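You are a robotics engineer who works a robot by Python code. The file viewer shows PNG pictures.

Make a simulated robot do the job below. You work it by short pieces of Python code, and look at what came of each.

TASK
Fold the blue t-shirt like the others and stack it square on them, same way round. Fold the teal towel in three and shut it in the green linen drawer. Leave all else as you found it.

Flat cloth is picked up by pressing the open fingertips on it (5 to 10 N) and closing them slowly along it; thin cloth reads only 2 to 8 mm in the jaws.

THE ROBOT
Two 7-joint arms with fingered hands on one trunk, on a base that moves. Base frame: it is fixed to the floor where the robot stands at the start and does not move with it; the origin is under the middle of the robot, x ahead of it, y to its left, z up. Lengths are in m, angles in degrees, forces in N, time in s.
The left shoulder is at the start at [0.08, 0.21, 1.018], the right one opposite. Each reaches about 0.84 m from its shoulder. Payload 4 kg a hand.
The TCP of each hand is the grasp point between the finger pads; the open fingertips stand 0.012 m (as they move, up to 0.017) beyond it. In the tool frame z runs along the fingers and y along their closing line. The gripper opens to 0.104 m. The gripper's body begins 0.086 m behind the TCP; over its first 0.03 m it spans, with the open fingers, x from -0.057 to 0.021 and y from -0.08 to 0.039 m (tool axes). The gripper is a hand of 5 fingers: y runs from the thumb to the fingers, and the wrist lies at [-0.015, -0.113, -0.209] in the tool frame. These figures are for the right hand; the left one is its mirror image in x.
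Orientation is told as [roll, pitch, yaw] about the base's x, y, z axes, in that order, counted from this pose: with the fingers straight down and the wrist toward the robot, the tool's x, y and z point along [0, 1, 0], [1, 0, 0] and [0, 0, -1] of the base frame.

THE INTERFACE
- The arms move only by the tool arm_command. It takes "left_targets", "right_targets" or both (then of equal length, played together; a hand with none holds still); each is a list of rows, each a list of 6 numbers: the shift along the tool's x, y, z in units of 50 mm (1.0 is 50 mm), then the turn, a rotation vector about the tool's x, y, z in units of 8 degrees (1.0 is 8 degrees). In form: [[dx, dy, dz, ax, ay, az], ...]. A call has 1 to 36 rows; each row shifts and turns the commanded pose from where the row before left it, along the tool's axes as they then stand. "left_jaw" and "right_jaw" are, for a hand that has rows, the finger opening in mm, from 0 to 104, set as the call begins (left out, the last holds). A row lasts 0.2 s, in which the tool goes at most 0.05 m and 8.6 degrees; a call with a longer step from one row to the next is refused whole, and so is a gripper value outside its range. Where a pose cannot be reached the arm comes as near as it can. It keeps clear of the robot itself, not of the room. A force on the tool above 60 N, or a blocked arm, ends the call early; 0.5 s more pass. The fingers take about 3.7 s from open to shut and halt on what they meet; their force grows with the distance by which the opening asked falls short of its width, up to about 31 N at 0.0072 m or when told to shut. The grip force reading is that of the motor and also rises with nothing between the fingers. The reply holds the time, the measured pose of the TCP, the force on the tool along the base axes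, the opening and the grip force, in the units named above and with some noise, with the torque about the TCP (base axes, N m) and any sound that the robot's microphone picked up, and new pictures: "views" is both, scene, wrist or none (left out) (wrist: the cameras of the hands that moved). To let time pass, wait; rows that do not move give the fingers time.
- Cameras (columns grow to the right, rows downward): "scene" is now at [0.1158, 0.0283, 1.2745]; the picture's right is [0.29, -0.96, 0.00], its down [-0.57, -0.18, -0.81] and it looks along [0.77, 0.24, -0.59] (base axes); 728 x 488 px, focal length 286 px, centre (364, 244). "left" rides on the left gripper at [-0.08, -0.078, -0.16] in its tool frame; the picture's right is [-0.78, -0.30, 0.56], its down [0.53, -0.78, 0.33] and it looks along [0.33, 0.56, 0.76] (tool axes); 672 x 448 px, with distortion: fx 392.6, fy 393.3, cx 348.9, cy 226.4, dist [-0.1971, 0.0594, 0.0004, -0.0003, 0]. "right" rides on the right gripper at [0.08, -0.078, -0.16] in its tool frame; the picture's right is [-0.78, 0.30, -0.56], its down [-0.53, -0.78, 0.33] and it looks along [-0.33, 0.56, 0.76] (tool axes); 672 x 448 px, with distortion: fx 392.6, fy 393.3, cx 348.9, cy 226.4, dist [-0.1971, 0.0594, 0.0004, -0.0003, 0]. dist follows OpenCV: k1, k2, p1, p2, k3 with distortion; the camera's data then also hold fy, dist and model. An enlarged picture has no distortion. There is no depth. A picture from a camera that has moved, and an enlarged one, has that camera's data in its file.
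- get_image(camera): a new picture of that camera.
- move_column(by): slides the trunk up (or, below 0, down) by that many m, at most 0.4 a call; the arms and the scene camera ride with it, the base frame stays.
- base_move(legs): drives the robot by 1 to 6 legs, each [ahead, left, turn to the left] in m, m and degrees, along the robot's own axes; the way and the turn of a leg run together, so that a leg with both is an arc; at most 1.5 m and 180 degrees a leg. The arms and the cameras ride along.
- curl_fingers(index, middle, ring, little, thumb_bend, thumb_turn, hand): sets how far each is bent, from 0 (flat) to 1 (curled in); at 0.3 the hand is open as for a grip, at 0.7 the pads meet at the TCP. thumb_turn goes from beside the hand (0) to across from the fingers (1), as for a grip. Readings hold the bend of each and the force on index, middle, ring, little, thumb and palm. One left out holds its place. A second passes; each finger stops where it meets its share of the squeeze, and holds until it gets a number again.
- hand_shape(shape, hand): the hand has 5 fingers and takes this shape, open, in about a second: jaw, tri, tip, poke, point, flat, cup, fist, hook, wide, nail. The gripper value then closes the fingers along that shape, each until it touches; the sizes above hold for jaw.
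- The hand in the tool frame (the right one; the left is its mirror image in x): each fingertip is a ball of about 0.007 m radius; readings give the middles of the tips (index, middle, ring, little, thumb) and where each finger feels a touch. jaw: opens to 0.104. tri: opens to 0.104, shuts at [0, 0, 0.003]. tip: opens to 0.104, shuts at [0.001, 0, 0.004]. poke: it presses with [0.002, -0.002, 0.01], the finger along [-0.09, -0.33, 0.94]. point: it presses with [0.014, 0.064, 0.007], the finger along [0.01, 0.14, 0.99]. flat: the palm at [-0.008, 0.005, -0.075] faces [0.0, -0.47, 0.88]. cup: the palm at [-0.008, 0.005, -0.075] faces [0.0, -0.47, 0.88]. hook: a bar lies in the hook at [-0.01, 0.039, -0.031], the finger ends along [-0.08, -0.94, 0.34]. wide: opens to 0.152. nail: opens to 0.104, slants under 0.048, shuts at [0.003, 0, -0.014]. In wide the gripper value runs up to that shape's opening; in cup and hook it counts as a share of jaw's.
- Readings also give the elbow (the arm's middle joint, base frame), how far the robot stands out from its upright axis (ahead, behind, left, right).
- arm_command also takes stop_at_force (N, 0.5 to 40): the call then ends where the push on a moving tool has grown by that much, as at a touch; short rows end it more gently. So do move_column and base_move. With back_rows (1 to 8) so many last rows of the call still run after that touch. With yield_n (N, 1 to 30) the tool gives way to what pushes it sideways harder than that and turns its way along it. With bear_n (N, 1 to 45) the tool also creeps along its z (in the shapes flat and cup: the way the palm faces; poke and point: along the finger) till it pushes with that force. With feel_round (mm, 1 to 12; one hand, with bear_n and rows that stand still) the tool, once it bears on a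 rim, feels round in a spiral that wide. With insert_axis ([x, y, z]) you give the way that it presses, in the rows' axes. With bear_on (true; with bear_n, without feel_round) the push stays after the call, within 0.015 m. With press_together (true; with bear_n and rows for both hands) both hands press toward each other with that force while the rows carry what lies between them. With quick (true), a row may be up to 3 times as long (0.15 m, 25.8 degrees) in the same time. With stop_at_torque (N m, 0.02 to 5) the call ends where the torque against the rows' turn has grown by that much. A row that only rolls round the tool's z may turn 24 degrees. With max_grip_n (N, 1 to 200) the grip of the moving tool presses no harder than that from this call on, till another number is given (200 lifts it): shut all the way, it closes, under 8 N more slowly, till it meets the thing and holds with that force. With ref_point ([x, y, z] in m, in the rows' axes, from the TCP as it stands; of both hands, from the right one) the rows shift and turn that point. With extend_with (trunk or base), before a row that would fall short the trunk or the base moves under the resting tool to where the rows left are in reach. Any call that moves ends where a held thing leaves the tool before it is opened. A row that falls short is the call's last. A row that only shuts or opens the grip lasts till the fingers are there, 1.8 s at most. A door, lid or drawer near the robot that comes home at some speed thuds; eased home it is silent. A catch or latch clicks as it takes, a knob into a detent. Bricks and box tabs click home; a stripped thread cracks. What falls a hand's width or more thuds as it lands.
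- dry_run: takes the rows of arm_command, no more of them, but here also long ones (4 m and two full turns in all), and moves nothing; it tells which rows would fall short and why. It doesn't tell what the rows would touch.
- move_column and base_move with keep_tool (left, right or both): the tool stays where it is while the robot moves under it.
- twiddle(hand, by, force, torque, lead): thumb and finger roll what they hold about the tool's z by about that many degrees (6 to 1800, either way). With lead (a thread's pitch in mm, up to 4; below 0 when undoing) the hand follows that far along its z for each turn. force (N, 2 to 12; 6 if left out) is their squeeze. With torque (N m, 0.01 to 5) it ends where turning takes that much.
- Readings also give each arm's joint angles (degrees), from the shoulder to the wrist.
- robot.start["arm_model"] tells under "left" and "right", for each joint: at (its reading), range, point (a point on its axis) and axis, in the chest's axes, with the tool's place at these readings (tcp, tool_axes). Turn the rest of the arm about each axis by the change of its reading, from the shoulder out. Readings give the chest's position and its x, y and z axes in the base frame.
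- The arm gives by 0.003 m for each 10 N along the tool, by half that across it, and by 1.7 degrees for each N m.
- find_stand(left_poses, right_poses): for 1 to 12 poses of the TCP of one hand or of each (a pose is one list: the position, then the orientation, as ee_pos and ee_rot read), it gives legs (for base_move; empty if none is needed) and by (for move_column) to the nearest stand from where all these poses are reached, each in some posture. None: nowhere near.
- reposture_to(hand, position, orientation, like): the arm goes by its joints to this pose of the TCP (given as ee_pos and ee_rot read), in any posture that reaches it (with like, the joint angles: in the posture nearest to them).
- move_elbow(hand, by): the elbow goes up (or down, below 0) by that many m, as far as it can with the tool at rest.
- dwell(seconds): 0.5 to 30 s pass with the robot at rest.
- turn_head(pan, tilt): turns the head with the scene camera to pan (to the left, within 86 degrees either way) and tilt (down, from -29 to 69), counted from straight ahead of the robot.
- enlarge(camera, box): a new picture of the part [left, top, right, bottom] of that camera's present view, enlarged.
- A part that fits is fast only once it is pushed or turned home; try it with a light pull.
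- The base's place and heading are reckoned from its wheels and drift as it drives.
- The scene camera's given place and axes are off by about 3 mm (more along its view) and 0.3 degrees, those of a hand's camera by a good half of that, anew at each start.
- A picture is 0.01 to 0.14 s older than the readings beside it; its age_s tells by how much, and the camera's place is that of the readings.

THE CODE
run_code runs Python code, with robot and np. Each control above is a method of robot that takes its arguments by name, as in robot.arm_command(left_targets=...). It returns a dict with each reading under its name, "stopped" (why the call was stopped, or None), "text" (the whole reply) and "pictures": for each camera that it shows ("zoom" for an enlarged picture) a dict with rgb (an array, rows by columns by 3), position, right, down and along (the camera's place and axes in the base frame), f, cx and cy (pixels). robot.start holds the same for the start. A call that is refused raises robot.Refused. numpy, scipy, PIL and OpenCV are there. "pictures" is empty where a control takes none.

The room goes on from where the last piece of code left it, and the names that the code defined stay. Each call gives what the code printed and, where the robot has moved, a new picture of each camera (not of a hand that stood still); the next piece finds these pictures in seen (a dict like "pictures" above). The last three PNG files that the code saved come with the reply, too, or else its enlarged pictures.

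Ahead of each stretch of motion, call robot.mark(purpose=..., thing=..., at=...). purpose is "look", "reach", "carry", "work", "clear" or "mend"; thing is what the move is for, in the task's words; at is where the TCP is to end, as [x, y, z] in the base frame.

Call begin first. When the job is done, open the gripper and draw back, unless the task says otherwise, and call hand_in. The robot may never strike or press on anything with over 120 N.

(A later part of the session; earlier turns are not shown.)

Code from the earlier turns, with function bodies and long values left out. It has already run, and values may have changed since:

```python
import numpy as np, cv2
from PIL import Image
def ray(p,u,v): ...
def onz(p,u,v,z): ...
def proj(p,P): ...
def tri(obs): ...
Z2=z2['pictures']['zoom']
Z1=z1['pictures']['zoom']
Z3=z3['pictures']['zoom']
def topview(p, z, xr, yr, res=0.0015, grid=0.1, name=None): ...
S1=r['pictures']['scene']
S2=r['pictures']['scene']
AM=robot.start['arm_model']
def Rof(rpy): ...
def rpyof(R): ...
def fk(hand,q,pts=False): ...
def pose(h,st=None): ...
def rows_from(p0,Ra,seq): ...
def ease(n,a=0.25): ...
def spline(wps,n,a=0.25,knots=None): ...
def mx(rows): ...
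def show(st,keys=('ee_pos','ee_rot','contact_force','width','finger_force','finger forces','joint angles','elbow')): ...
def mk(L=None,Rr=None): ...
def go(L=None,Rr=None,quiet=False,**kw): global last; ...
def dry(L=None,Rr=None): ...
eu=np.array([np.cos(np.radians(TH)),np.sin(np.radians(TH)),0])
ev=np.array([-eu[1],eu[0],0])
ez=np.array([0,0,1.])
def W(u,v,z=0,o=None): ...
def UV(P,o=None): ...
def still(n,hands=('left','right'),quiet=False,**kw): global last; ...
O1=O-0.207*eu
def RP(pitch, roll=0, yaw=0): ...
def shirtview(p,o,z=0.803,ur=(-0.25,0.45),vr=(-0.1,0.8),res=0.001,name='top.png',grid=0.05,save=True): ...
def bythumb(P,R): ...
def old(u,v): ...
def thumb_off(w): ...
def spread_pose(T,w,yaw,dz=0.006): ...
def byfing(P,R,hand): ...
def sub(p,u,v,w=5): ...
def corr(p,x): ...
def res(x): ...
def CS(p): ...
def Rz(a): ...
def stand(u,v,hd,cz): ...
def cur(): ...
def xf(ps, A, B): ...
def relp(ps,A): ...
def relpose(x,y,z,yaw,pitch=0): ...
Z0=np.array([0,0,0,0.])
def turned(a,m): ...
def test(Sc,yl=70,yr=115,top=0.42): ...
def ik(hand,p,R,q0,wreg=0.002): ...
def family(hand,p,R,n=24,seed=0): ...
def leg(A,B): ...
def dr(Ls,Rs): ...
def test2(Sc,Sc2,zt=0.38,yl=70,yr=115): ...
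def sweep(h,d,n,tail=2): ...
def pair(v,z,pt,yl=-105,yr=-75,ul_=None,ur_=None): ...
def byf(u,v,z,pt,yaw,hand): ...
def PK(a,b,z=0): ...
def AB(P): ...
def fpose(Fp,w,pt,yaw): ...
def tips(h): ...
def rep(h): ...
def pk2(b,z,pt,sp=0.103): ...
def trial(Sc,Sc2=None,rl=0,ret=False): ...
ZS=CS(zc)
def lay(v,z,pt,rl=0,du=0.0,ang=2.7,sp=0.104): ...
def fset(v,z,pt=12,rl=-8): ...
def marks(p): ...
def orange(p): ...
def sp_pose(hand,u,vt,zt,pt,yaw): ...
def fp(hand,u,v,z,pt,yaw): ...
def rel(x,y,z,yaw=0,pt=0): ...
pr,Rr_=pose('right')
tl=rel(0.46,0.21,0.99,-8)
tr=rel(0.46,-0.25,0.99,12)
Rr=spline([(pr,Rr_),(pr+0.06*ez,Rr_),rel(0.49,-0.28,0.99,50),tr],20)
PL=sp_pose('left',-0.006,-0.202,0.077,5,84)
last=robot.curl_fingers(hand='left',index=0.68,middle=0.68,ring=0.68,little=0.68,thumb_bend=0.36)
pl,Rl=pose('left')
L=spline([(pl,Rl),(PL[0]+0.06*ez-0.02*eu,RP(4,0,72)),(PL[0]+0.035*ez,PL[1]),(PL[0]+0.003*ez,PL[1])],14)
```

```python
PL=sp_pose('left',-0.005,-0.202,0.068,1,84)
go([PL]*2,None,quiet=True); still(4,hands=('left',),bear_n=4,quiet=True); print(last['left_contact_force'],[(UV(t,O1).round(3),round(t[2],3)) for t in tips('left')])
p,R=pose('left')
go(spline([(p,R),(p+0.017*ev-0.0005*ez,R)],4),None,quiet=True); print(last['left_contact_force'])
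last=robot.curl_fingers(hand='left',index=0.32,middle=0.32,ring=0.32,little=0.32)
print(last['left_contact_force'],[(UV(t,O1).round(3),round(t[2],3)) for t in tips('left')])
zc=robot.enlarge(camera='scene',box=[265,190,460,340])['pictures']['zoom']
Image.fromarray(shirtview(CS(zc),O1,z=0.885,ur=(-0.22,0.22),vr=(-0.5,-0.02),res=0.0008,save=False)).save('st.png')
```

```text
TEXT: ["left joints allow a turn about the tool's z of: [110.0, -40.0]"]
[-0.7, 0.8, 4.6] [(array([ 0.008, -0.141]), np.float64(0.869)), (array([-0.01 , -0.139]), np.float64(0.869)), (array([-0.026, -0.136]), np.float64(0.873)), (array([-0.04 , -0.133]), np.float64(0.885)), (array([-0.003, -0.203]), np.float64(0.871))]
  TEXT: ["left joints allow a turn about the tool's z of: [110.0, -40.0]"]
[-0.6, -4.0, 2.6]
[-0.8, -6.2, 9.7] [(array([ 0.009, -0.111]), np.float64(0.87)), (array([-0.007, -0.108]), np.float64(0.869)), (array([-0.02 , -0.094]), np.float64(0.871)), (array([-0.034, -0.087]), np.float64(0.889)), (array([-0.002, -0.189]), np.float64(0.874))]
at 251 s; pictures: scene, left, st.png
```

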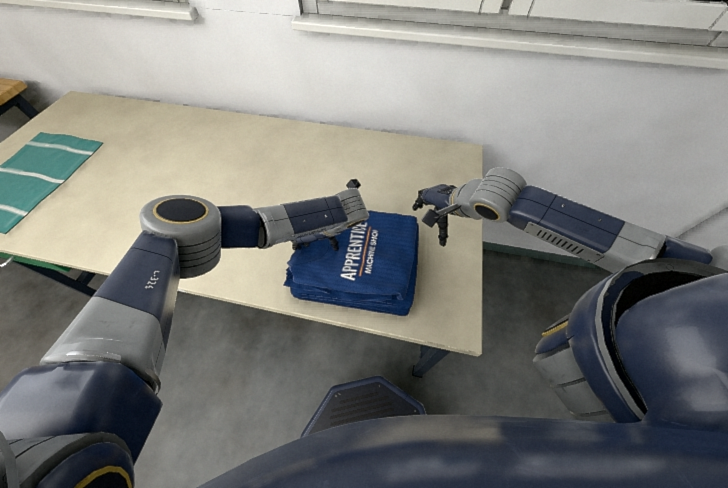

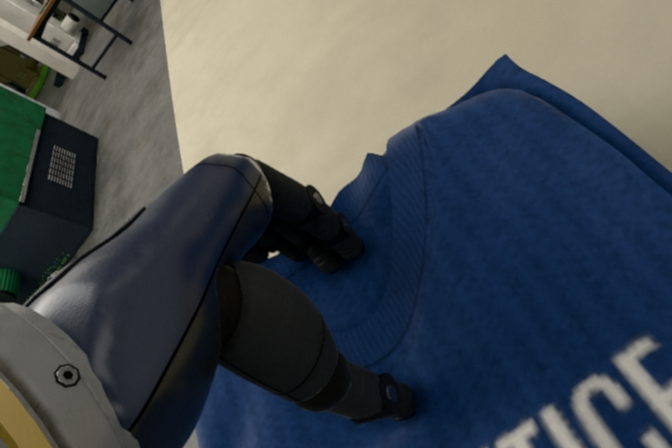

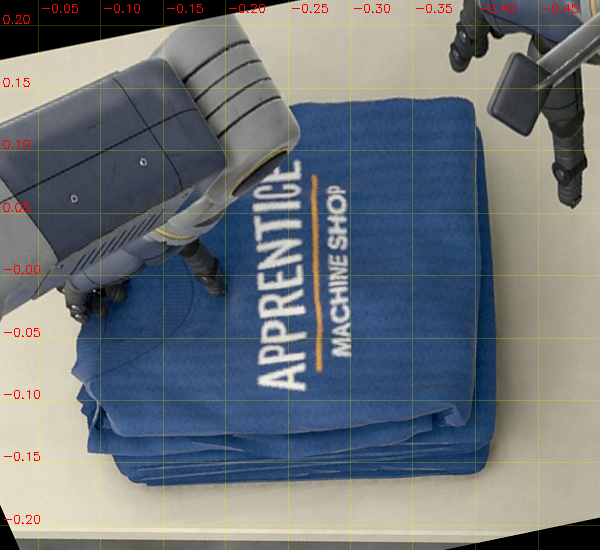

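```python
tl=rel(0.47,0.21,0.99,-5)
robot.mark(purpose='clear',thing='folded blue t-shirt',at=list(tl[0]))
pl,Rl=pose('left')
go([(pl+0.012*ez,Rl),(pl+0.03*ez,Rl)],None,quiet=True)
pl,Rl=pose('left')
L=spline([(pl,Rl),(pl+0.05*ez-0.01*eu+0.01*ev,RP(1,0,76)),tl],13)
if dr(L,None):
    go(L,None,left_jaw=104)
    zc=robot.enlarge(camera='scene',box=[265,190,460,340])['pictures']['zoom']
    Image.fromarray((255*(zc['rgb']/255.)**0.65).astype(np.uint8)).save('z.png')
    Image.fromarray(np.hstack([shirtview(CS(zc),O1,z=0.882,ur=(-0.22,0.22),vr=(-0.5,-0.02),res=0.0008,save=False),shirtview(ZS,O1,z=0.856,ur=(-0.22,0.22),vr=(-0.5,-0.02),res=0.0008,save=False)])).save('st.png')
```

```text
TEXT: ["left joints allow a turn about the tool's z of: [100.0, -50.0]", 'stopped in row 2 (left hand): the held thing left the tool; the commanded pose is now the measured one']
['every row is in reach']
t 255.8 stopped None base [0.2536, -0.588, 28.0] chest [0.2561, -0.587, 1.3248]
  left {'ee_pos': [0.5693, -0.1817, 0.9891], 'ee_rot': [0.0, 0.2, 23.1], 'contact_force': [-0.9, -0.3, -1.3], 'width': 0.0988, 'finger_force': 0.1, 'finger forces': [0.1, 0.0, 0.1, 0.1, 0.1, 0.0], 'joint angles': [52.6, 96.8, -125.7, 111.6, 35.3, -41.3, 87.2], 'elbow': [0.257, -0.07, 1.372]}
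  right {'ee_pos': [0.7776, -0.5902, 0.9895], 'ee_rot': [-0.2, 0.5, 40.4], 'contact_force': [1.5, -2.0, -0.8], 'width': 0.0977, 'finger_force': 0.0, 'finger forces': [0.0, 0.0, 0.0, 0.0, 0.0, 0.0], 'joint angles': [75.7, 68.6, -104.6, 110.4, 45.1, -52.7, 33.8], 'elbow': [0.598, -0.957, 1.22]}
  TEXT: ["left joints allow a turn about the tool's z of: [10.0, -130.0]"]
at 256 s; pictures: scene, left, z.png, st.png
```

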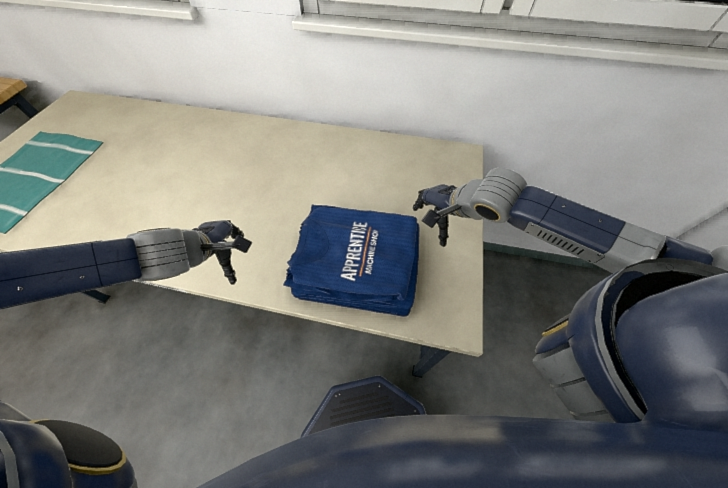

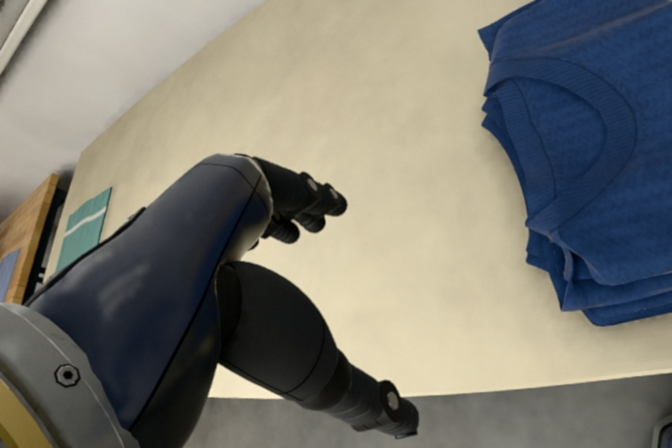

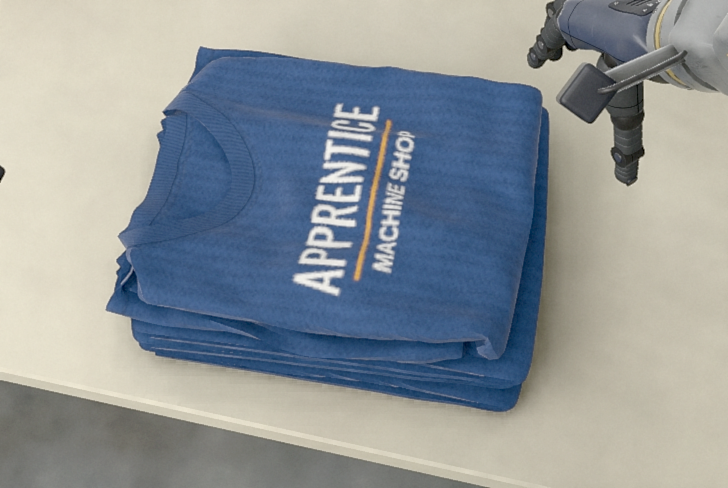

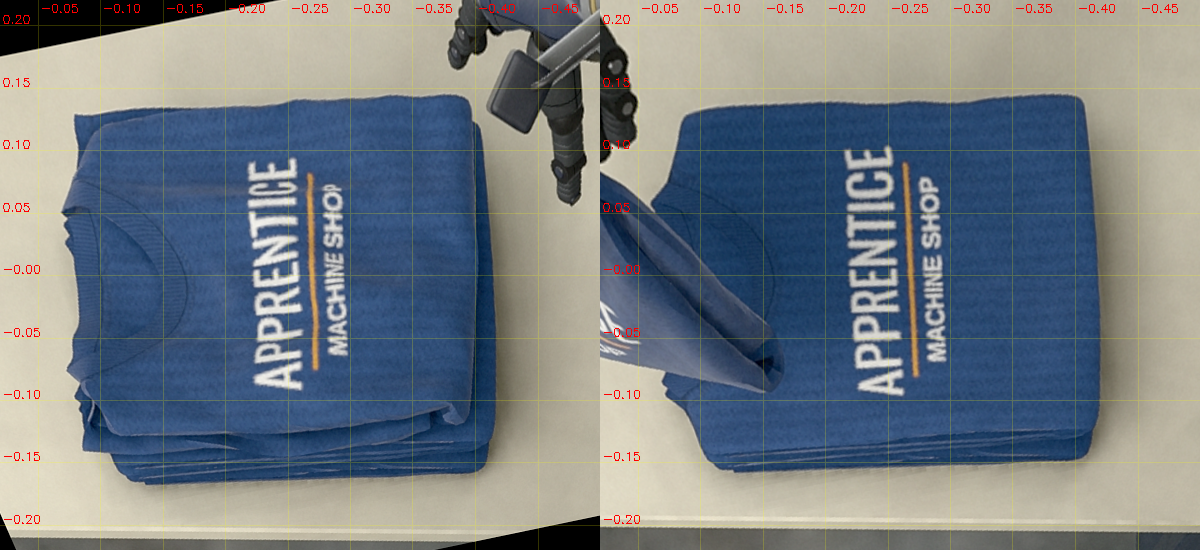

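```python
import inspect
print(cur()); print(last['text'])
r=robot.get_image(camera='scene')
from PIL import Image
Image.fromarray(r['pictures']['scene']['rgb']).resize((1456,976)).save('s.png')
```

```text
[ 0.2536 -0.588  28.      1.3248]
time: 255.8
left_ee_pos: [0.5693, -0.1817, 0.9891]
left_ee_rot: [0.0, 0.2, 23.1]
left_contact_force: [-0.9, -0.3, -1.3]
left_moment: [-0.09, -0.27, 0.17]
left_width: 0.0988
left_finger_force: 0.1
left_shape: jaw
left_bend: [0.3, 0.3, 0.3, 0.3, 0.34, 0.97]
left_finger forces: [0.1, 0.0, 0.1, 0.1, 0.1, 0.0]
left_fingertips: [[-0.006, 0.059, 0.0029], [0.0106, 0.0585, 0.0043], [0.0287, 0.0598, 0.0006], [0.0429, 0.0567, -0.0197], [-0.0004, -0.0593, 0.0018]]
left_joint angles: [52.6, 96.8, -125.7, 111.6, 35.3, -41.3, 87.2]
left_elbow: [0.257, -0.07, 1.372]
right_ee_pos: [0.7776, -0.5902, 0.9895]
right_ee_rot: [-0.2, 0.5, 40.4]
right_contact_force: [1.5, -2.0, -0.8]
right_moment: [0.37, 0.11, 0.05]
right_width: 0.0977
right_finger_force: 0.0
right_shape: jaw
right_bend: [0.3, 0.3, 0.3, 0.31, 0.35, 0.97]
right_finger forces: [0.0, 0.0, 0.0, 0.0, 0.0, 0.0]
right_fingertips: [[0.0059, 0.0576, 0.0034], [-0.0105, 0.0592, 0.0038], [-0.0267, 0.0594, 0.0], [-0.0434, 0.0563, -0.0179], [-0.0004, -0.0583, 0.0015]]
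right_joint angles: [75.7, 68.6, -104.6, 110.4, 45.1, -52.7, 33.8]
right_elbow: [0.598, -0.957, 1.22]
left joints allow a turn about the tool's z of: [10.0, -130.0]
trunk travel left (down, up): [-0.699, 0.141]
robot x, y, heading: [0.2536, -0.588, 28.0]
stands out: [0.55, 0.27, 0.53, 0.56]
chest position: [0.2561, -0.587, 1.3248]
chest axes: [[0.8826, 0.4701, -0.0022], [-0.4701, 0.8826, 0.0001], [0.002, 0.0009, 1.0]]
head pan, tilt: [-12.0, 58.0]
at 258 s; pictures: s.png
```

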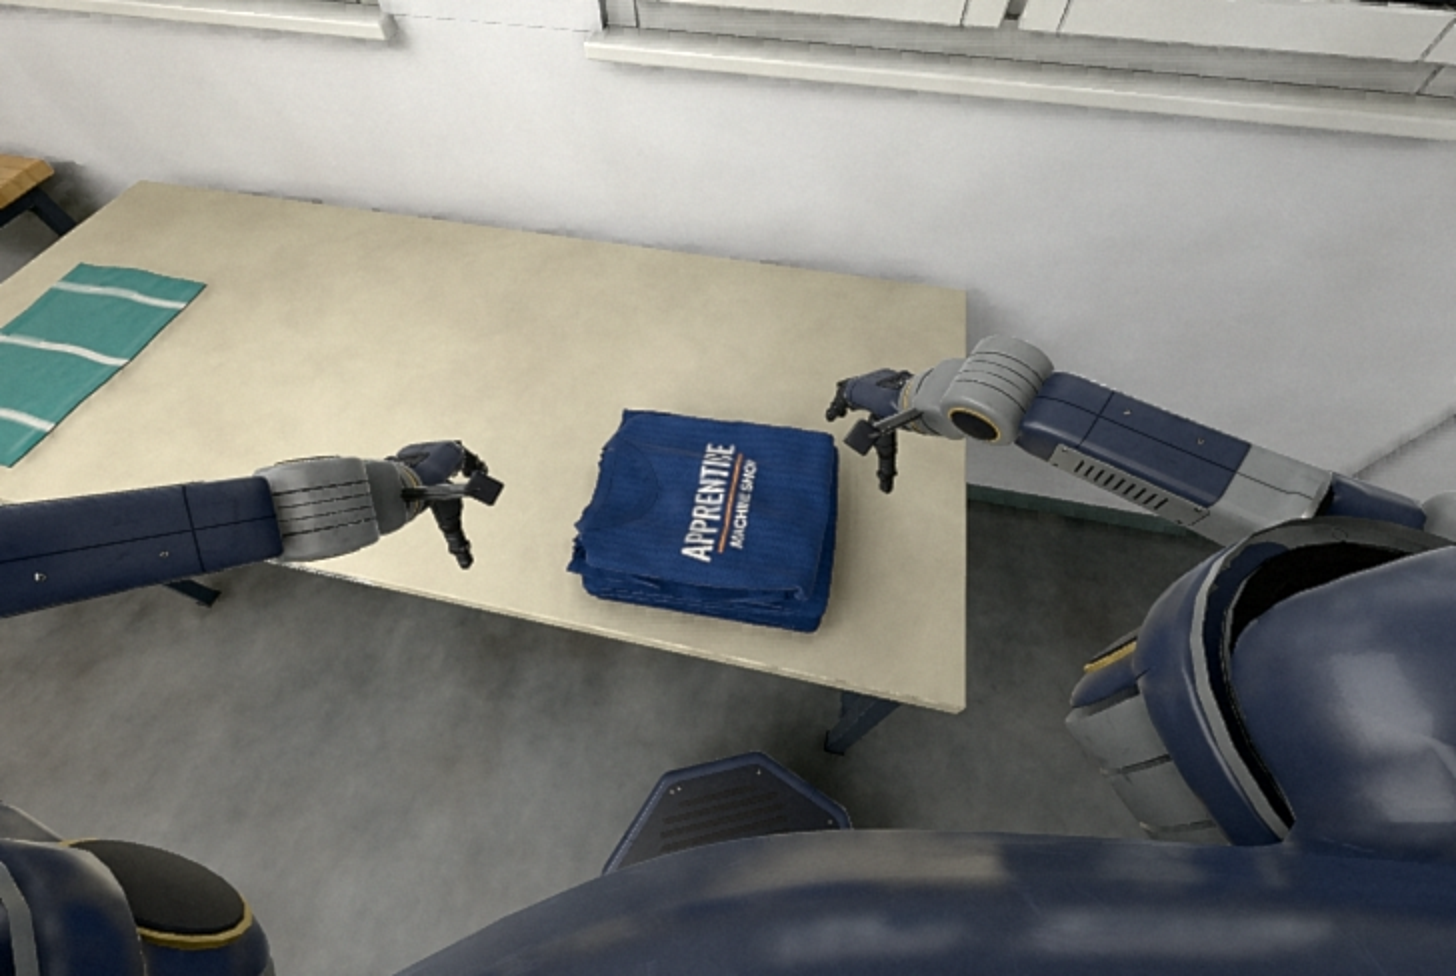

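```python
p=robot.start['pictures']['scene']
Image.fromarray(p['rgb']).resize((1456,976),Image.LANCZOS).save('s.png')
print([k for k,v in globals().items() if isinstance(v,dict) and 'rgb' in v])
import os; print(os.listdir('.'))
```

```text
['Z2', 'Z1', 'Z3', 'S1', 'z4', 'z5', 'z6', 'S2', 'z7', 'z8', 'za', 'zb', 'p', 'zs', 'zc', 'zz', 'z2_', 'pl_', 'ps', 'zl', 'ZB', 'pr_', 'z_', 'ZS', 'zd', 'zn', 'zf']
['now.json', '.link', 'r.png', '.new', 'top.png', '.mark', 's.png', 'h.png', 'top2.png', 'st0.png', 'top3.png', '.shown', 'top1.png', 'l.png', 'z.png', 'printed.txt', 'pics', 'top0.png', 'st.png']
at 258 s; pictures: s.png
```

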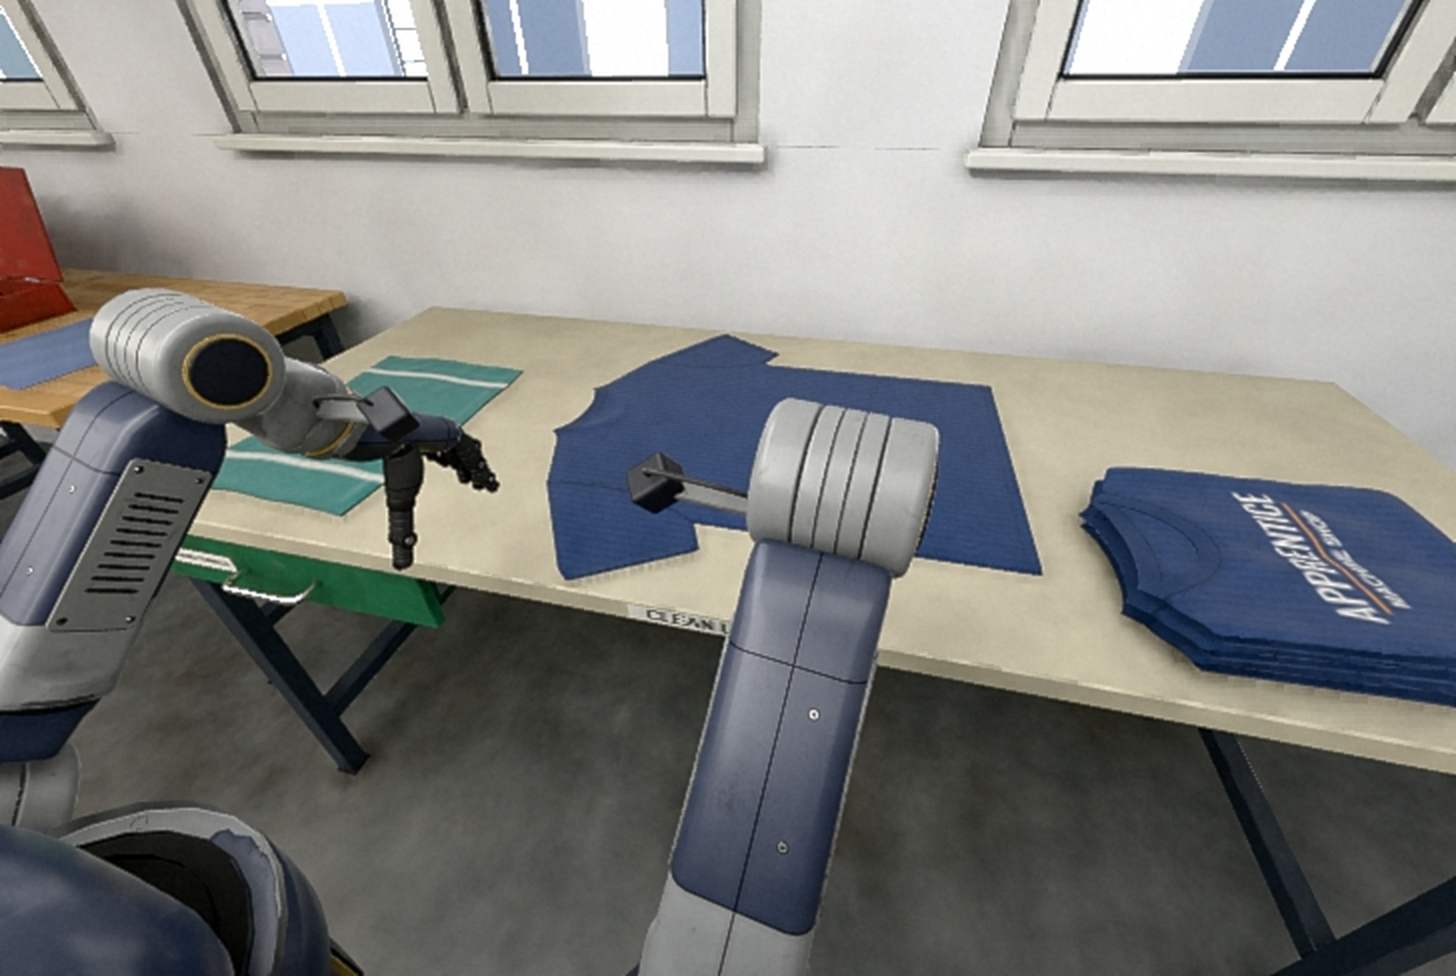

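```python
for n in ['S1','S2','Z1','Z2','Z3']:
    q=globals()[n]; print(n,np.round(q['position'],3),np.round(q['along'],2),q['f'])
Image.fromarray(S1['rgb']).resize((1092,732),Image.LANCZOS).save('s.png')
Image.fromarray(S2['rgb']).resize((1092,732),Image.LANCZOS).save('h.png')
Image.fromarray(Z2['rgb']).save('z.png')
```

```text
S1 [ 0.112 -0.034  1.275] [ 0.73 -0.34 -0.59] 286.3
S2 [0.096 0.003 1.24 ] [ 0.47 -0.   -0.88] 286.3
Z1 [0.116 0.028 1.274] [ 0.77  0.24 -0.59] 776.1
Z2 [0.116 0.028 1.274] [ 0.77  0.24 -0.59] 694.7
Z3 [0.116 0.028 1.274] [ 0.77  0.24 -0.59] 735.3
at 258 s; pictures: s.png, h.png, z.png
```

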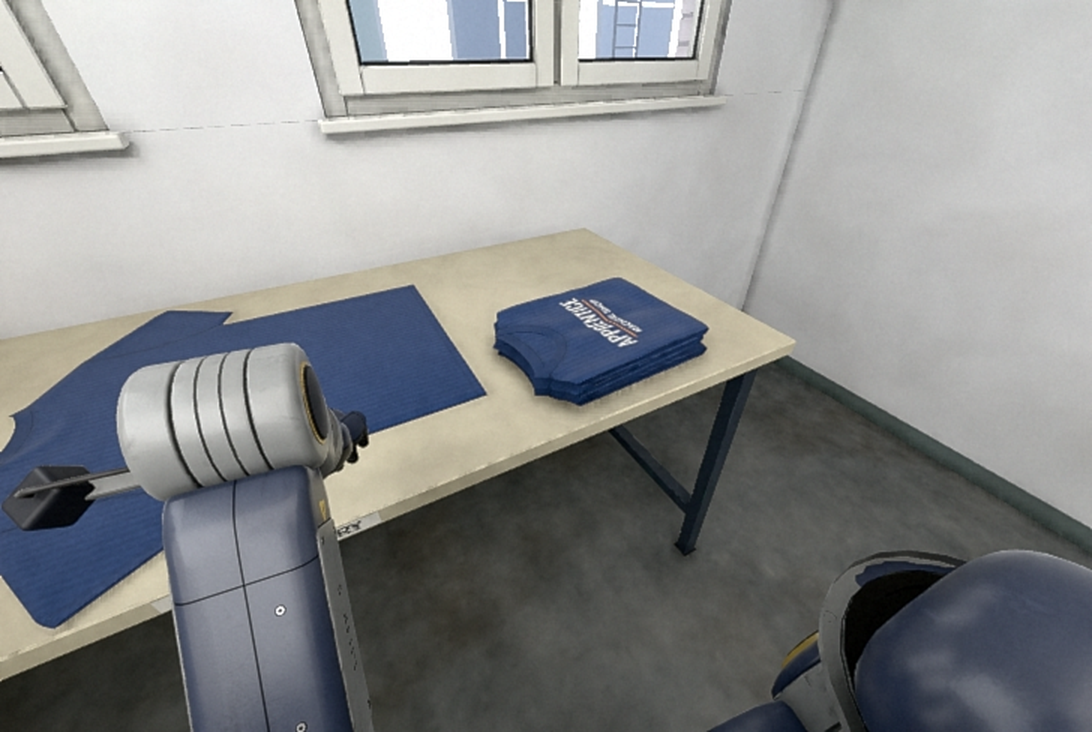

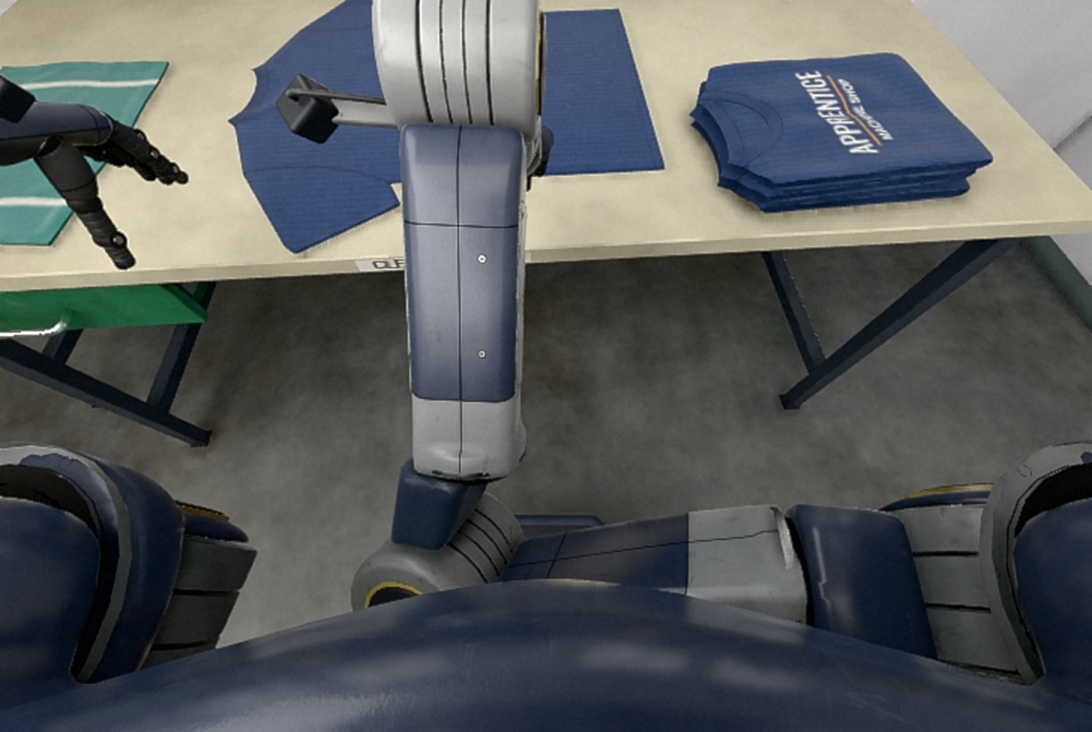

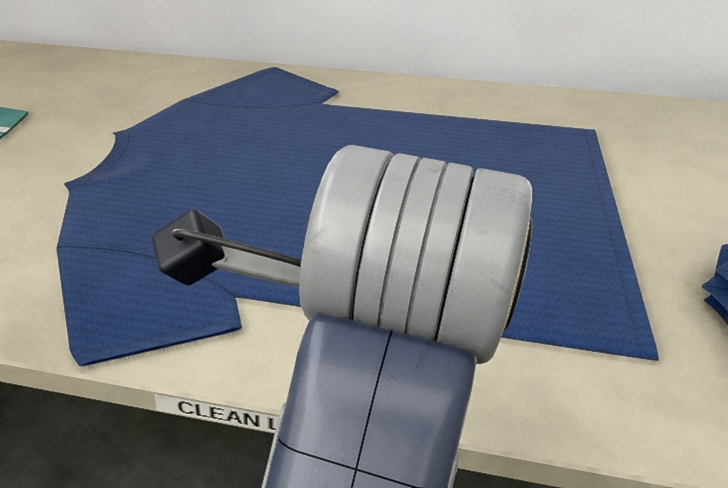

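```python
robot.mark(purpose='look',thing='way to the teal towel and green drawer',at=[0.5693,-0.1817,0.989])
last=robot.turn_head(pan=50,tilt=40)
Image.fromarray(last['pictures']['scene']['rgb']).resize((1456,976),Image.LANCZOS).save('s.png')
```

```text
at 260 s; pictures: scene, s.png
```

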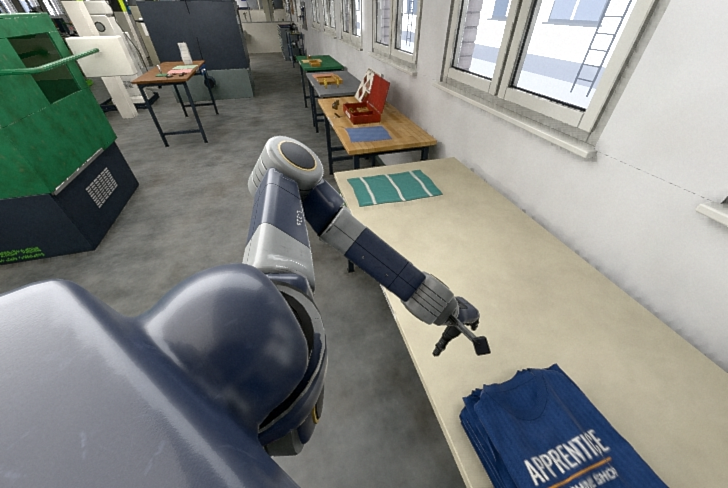

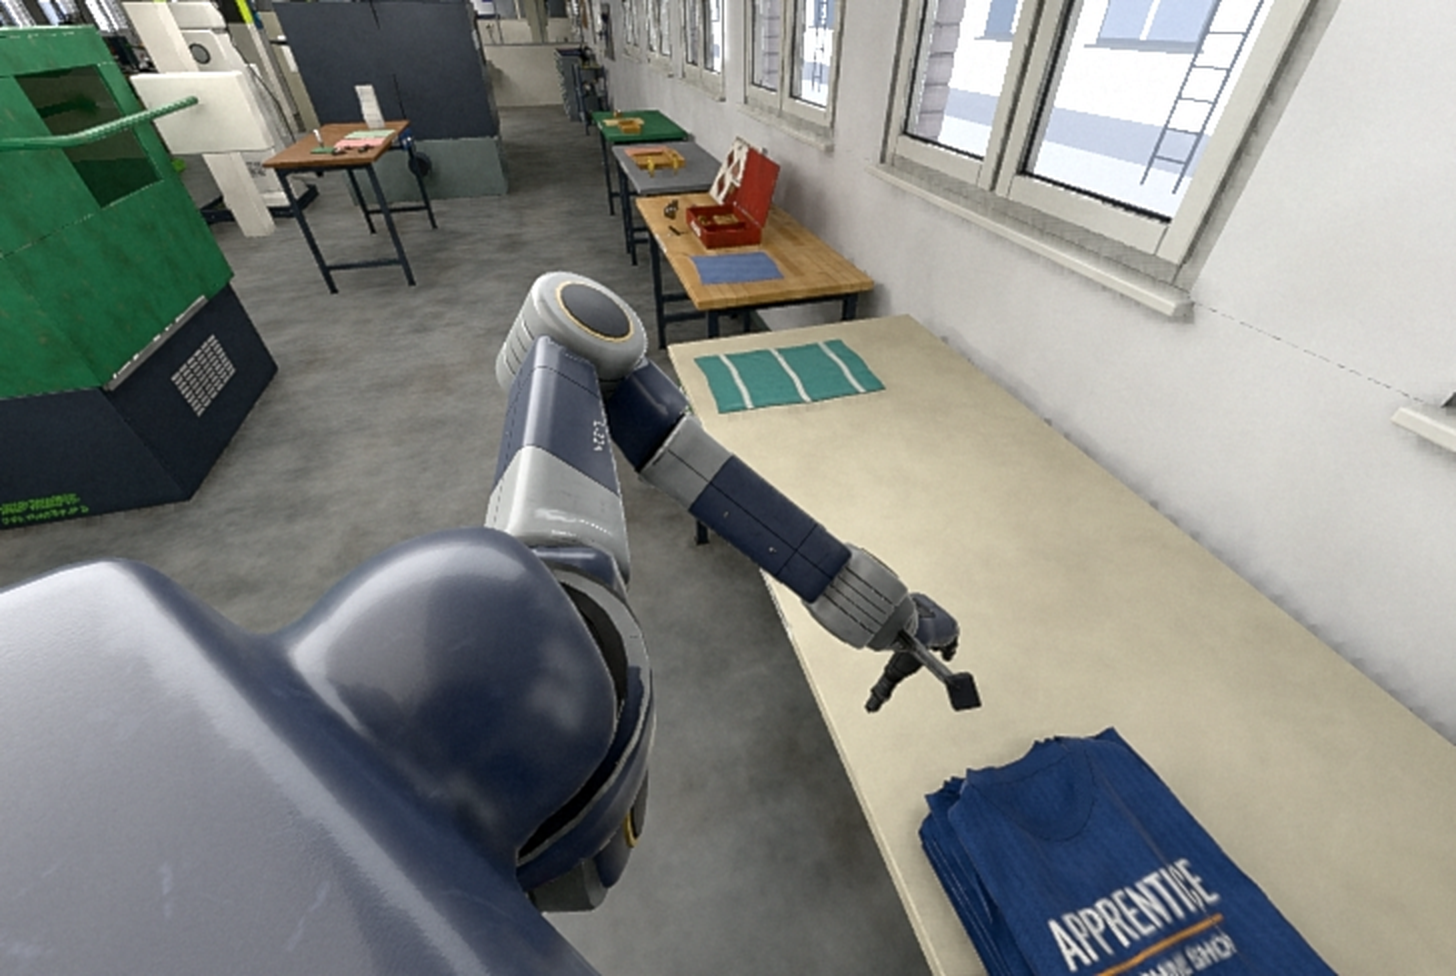

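```python
SL=CS(last['pictures']['scene'])
for n,(u,v,z) in dict(m1=(188,498,0),m2=(277,370,0),m3=(0,528,0),leg=(701,543,0),tA=(694,358,0.803),tB=(720,412,0.803),tC=(886,390,0.803),tD=(838,340,0.803),tabNL=(668,346,0.8),tabFL=(908,315,0.8),b1=(697,308,0.8)).items():
    P=onz(SL,u/2,v/2,z); print(n,UV(P,O1).round(3))
zt=robot.enlarge(camera='scene',box=[320,145,470,245])['pictures']['zoom']
shirtview(CS(zt),O1,ur=(-0.25,0.45),vr=(0.7,1.35),name='top.png')
print(Z1['position'],Z3['position'])
Image.fromarray(Z1['rgb']).save('z.png'); Image.fromarray(Z3['rgb']).save('h.png')
```

```text
m1 [-2.141  2.109]
m2 [-2.12  3.27]
m3 [-2.797  2.114]
leg [-0.115  1.23 ]
tA [-0.114  1.182]
tB [-0.118  0.885]
tC [0.326 0.861]
tD [0.328 1.167]
tabNL [-0.17   1.285]
tabFL [0.623 1.273]
b1 [-0.02   1.533]
[0.1158 0.0283 1.2745] [0.1158 0.0283 1.2745]
at 262 s; pictures: top.png, z.png, h.png
```

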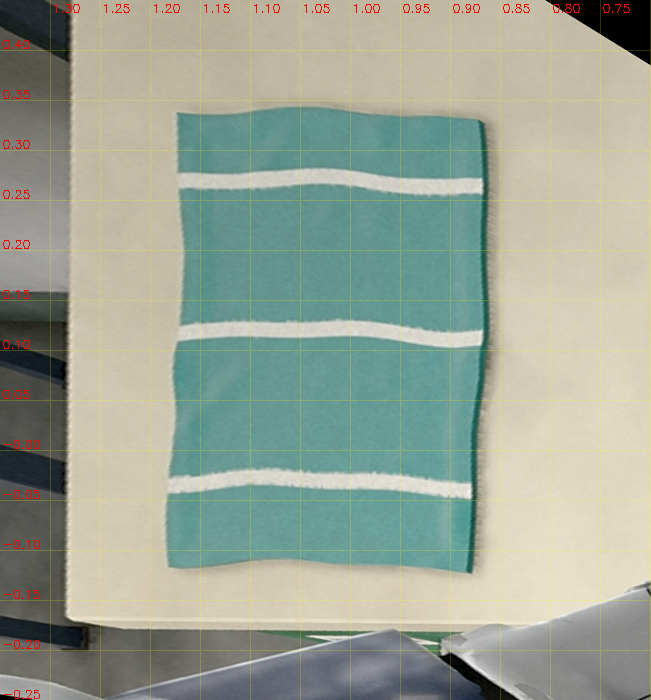

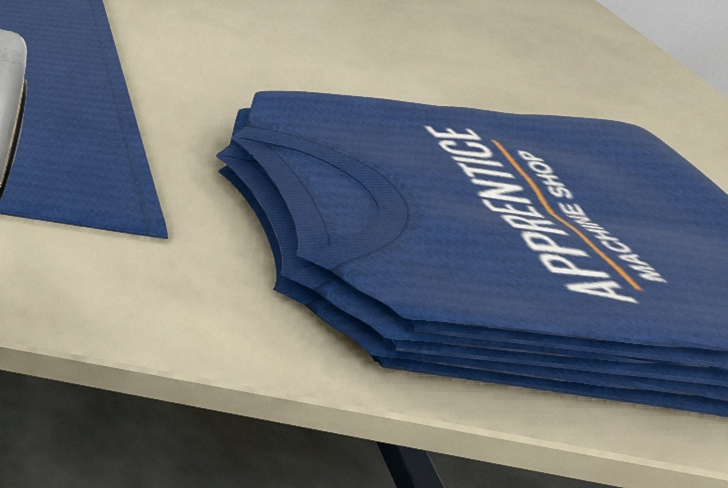

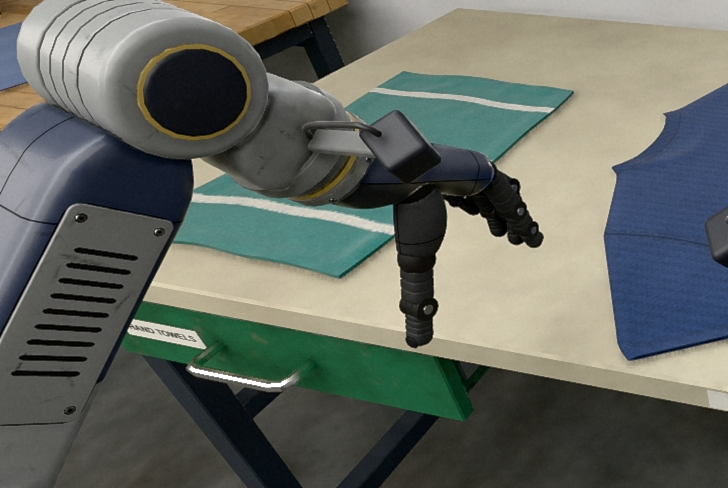

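```python
def onu(p,a,b,u):
    o,d=ray(p,a,b); t=(u-UV(o,O1)[0])/(d@eu); P=o+d*t; return np.r_[UV(P,O1),P[2]].round(3)
q=CS(Z3)
for u in (-0.17,-0.185,-0.2):
    print(u,'BRfront',onu(q,462,419,u),'TR',onu(q,441,356,u),'bl',onu(q,128,352,u),'post R',onu(q,306,364,u),'postL',onu(q,218,346,u),'bar',onu(q,190,370,u-0.035),onu(q,285,385,u-0.035))
im=Image.fromarray(Z3['rgb']).crop((100,280,500,460)).resize((1400,630),Image.LANCZOS); im.save('z.png')
print(tri([(q,462,419),(CS(S2),201/1.5,322/1.5)]))
```

```text
-0.17 BRfront [-0.17   0.745  0.67 ] TR [-0.17   0.735  0.765] bl [-0.17   1.184  0.672] post R [-0.17   0.918  0.713] postL [-0.17   1.03   0.715] bar [-0.205  1.029  0.714] [-0.205  0.906  0.721]
-0.185 BRfront [-0.185  0.727  0.693] TR [-0.185  0.717  0.784] bl [-0.185  1.149  0.694] post R [-0.185  0.893  0.733] postL [-0.185  1.001  0.735] bar [-0.22   0.997  0.736] [-0.22   0.879  0.743]
-0.2 BRfront [-0.2    0.708  0.715] TR [-0.2    0.699  0.803] bl [-0.2    1.115  0.716] post R [-0.2    0.868  0.754] postL [-0.2    0.972  0.756] bar [-0.235  0.965  0.759] [-0.235  0.852  0.765]
(array([0.4816, 0.5611, 0.6655]), [0.0022, 0.0022])
at 262 s; pictures: z.png
```

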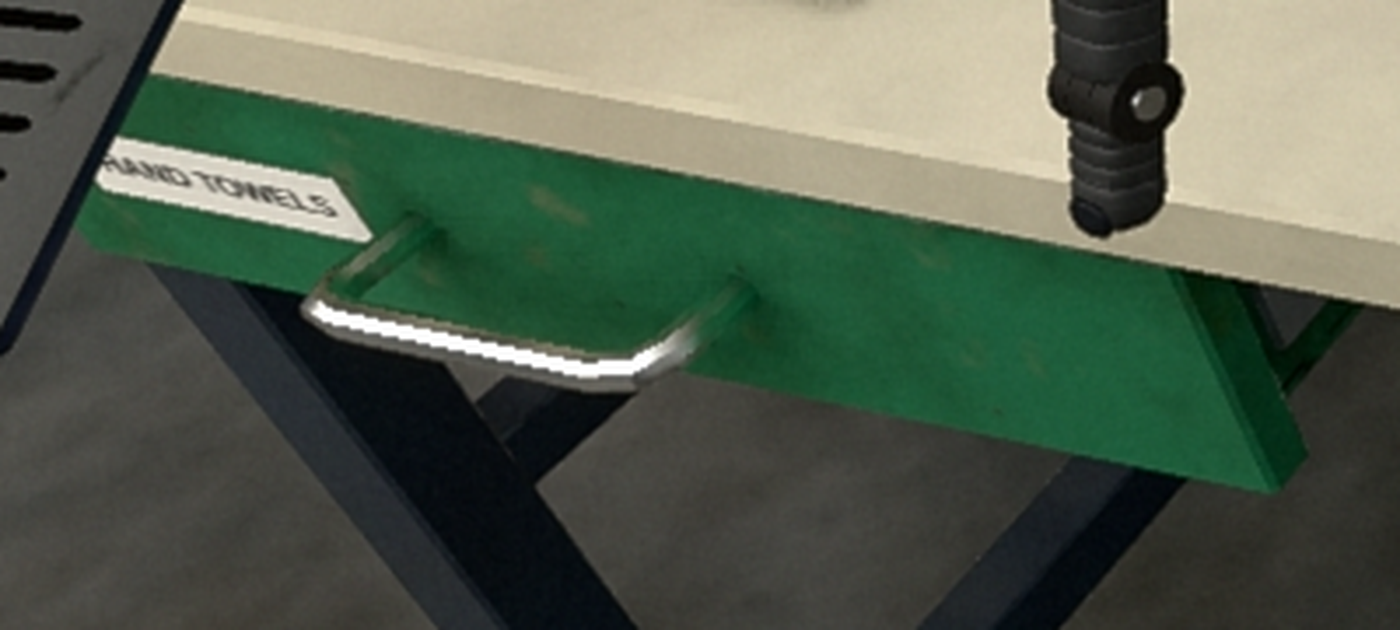

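```python
C=cur()
for ub,cz in [(-0.45,1.12),(-0.45,1.18),(-0.47,1.12),(-0.47,1.18)]:
    A=stand(ub,1.02,0,cz)
    seqs={}
    for h,s in (('left',1),('right',-1)):
        wp=[(W(0.315,1.02+s*0.118,0.06,O1),RP(0,0,-s*12)),(W(0.315,1.02+s*0.118,0.012,O1),RP(0,0,-s*12)),(W(0.18,1.02+s*0.118,0.14,O1),RP(-15,0,-s*12)),(W(0.04,1.02+s*0.118,0.03,O1),RP(-30,0,-s*12))]
        seqs[h]=[xf(w,A,C) for w in wp]
    print(ub,cz); dr(seqs['left'],seqs['right'])
```

```text
-0.45 1.12
['every row is in reach']
-0.45 1.18
['every row is in reach']
-0.47 1.12
['left hand would fall short: row 2 (row 2: joint 4 at its end (1 is at the shoulder); short by 0.024 m and 0.0 degrees; another posture of the arm reaches the last pose; with extend_with the robot looks for a place from which the rows are in reach)', 'right hand would fall short: row 2 (row 2: joint 4 at its end (1 is at the shoulder); short by 0.036 m and 0.0 degrees; another posture of the arm reaches the last pose; with extend_with the robot looks for a place from which the rows are in reach)']
-0.47 1.18
['left hand would fall short: row 1, 2 (row 1: joint 4 at its end (1 is at the shoulder); short by 0.009 m and 0.0 degrees; another posture of the arm reaches the last pose; with extend_with the robot looks for a place from which the rows are in reach)', 'right hand would fall short: row 1, 2 (row 1: joint 4 at its end (1 is at the shoulder); short by 0.009 m and 0.0 degrees; another posture of the arm reaches the last pose; with extend_with the robot looks for a place from which the rows are in reach)']
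at 265 s; pictures: scene
```

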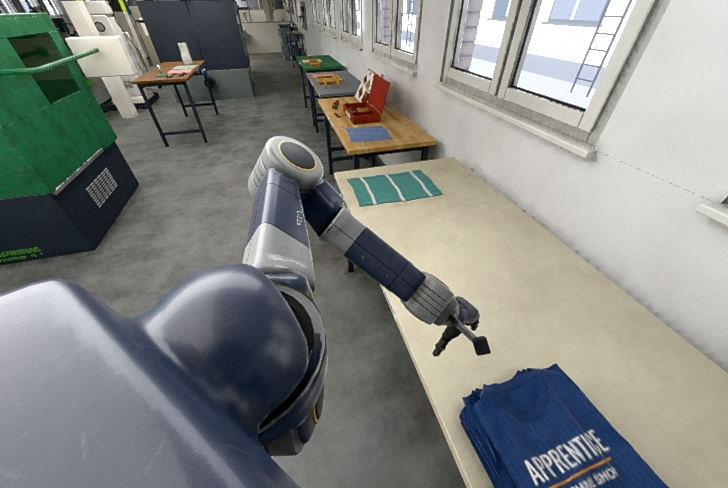

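```python
print(AM['left']['point'][:2], robot.start['chest position'], AM['left']['range'])
A=stand(-0.435,1.02,0,1.17)
lg=leg(cur(),A); print(lg)
pe=xf(pose('right'),cur(),A)[0]
robot.mark(purpose='reach',thing='teal towel',at=[float(x) for x in pe])
last=robot.base_move(legs=[lg]); show(last,keys=('ee_pos',))
last=robot.turn_head(pan=0,tilt=55)
print(UV(np.r_[cur()[:2],0],O1),cur())
ST=CS(last['pictures']['scene'])
Image.fromarray(ST['rgb']).resize((1456,976),Image.LANCZOS).save('s.png')
shirtview(ST,O1,ur=(-0.3,0.45),vr=(0.7,1.35),name='top.png')
```

```text
[[0.0781, 0.2077, 0.0707], [0.0782, 0.2079, 0.0007]] [0.0018, 0.0021, 1.0178] [[-107.0, 107.0], [-66.0, 124.0], [-147.0, 147.0], [2.0, 147.0], [-164.0, 164.0], [-115.0, 115.0], [-172.0, 172.0]]
[0.33453990992613686, 1.3700955953591982, -23.9]
t 272.1 stopped None base [0.2056, 0.8106, 3.2] chest [0.2115, 0.8081, 1.3248]
  left {'ee_pos': [0.6666, 1.0439, 0.9897]}
  right {'ee_pos': [0.6833, 0.5861, 0.9894]}
[-0.4263  1.019 ] [0.2055 0.8106 3.2    1.3248]
at 274 s; pictures: scene, right, left, s.png, top.png
```

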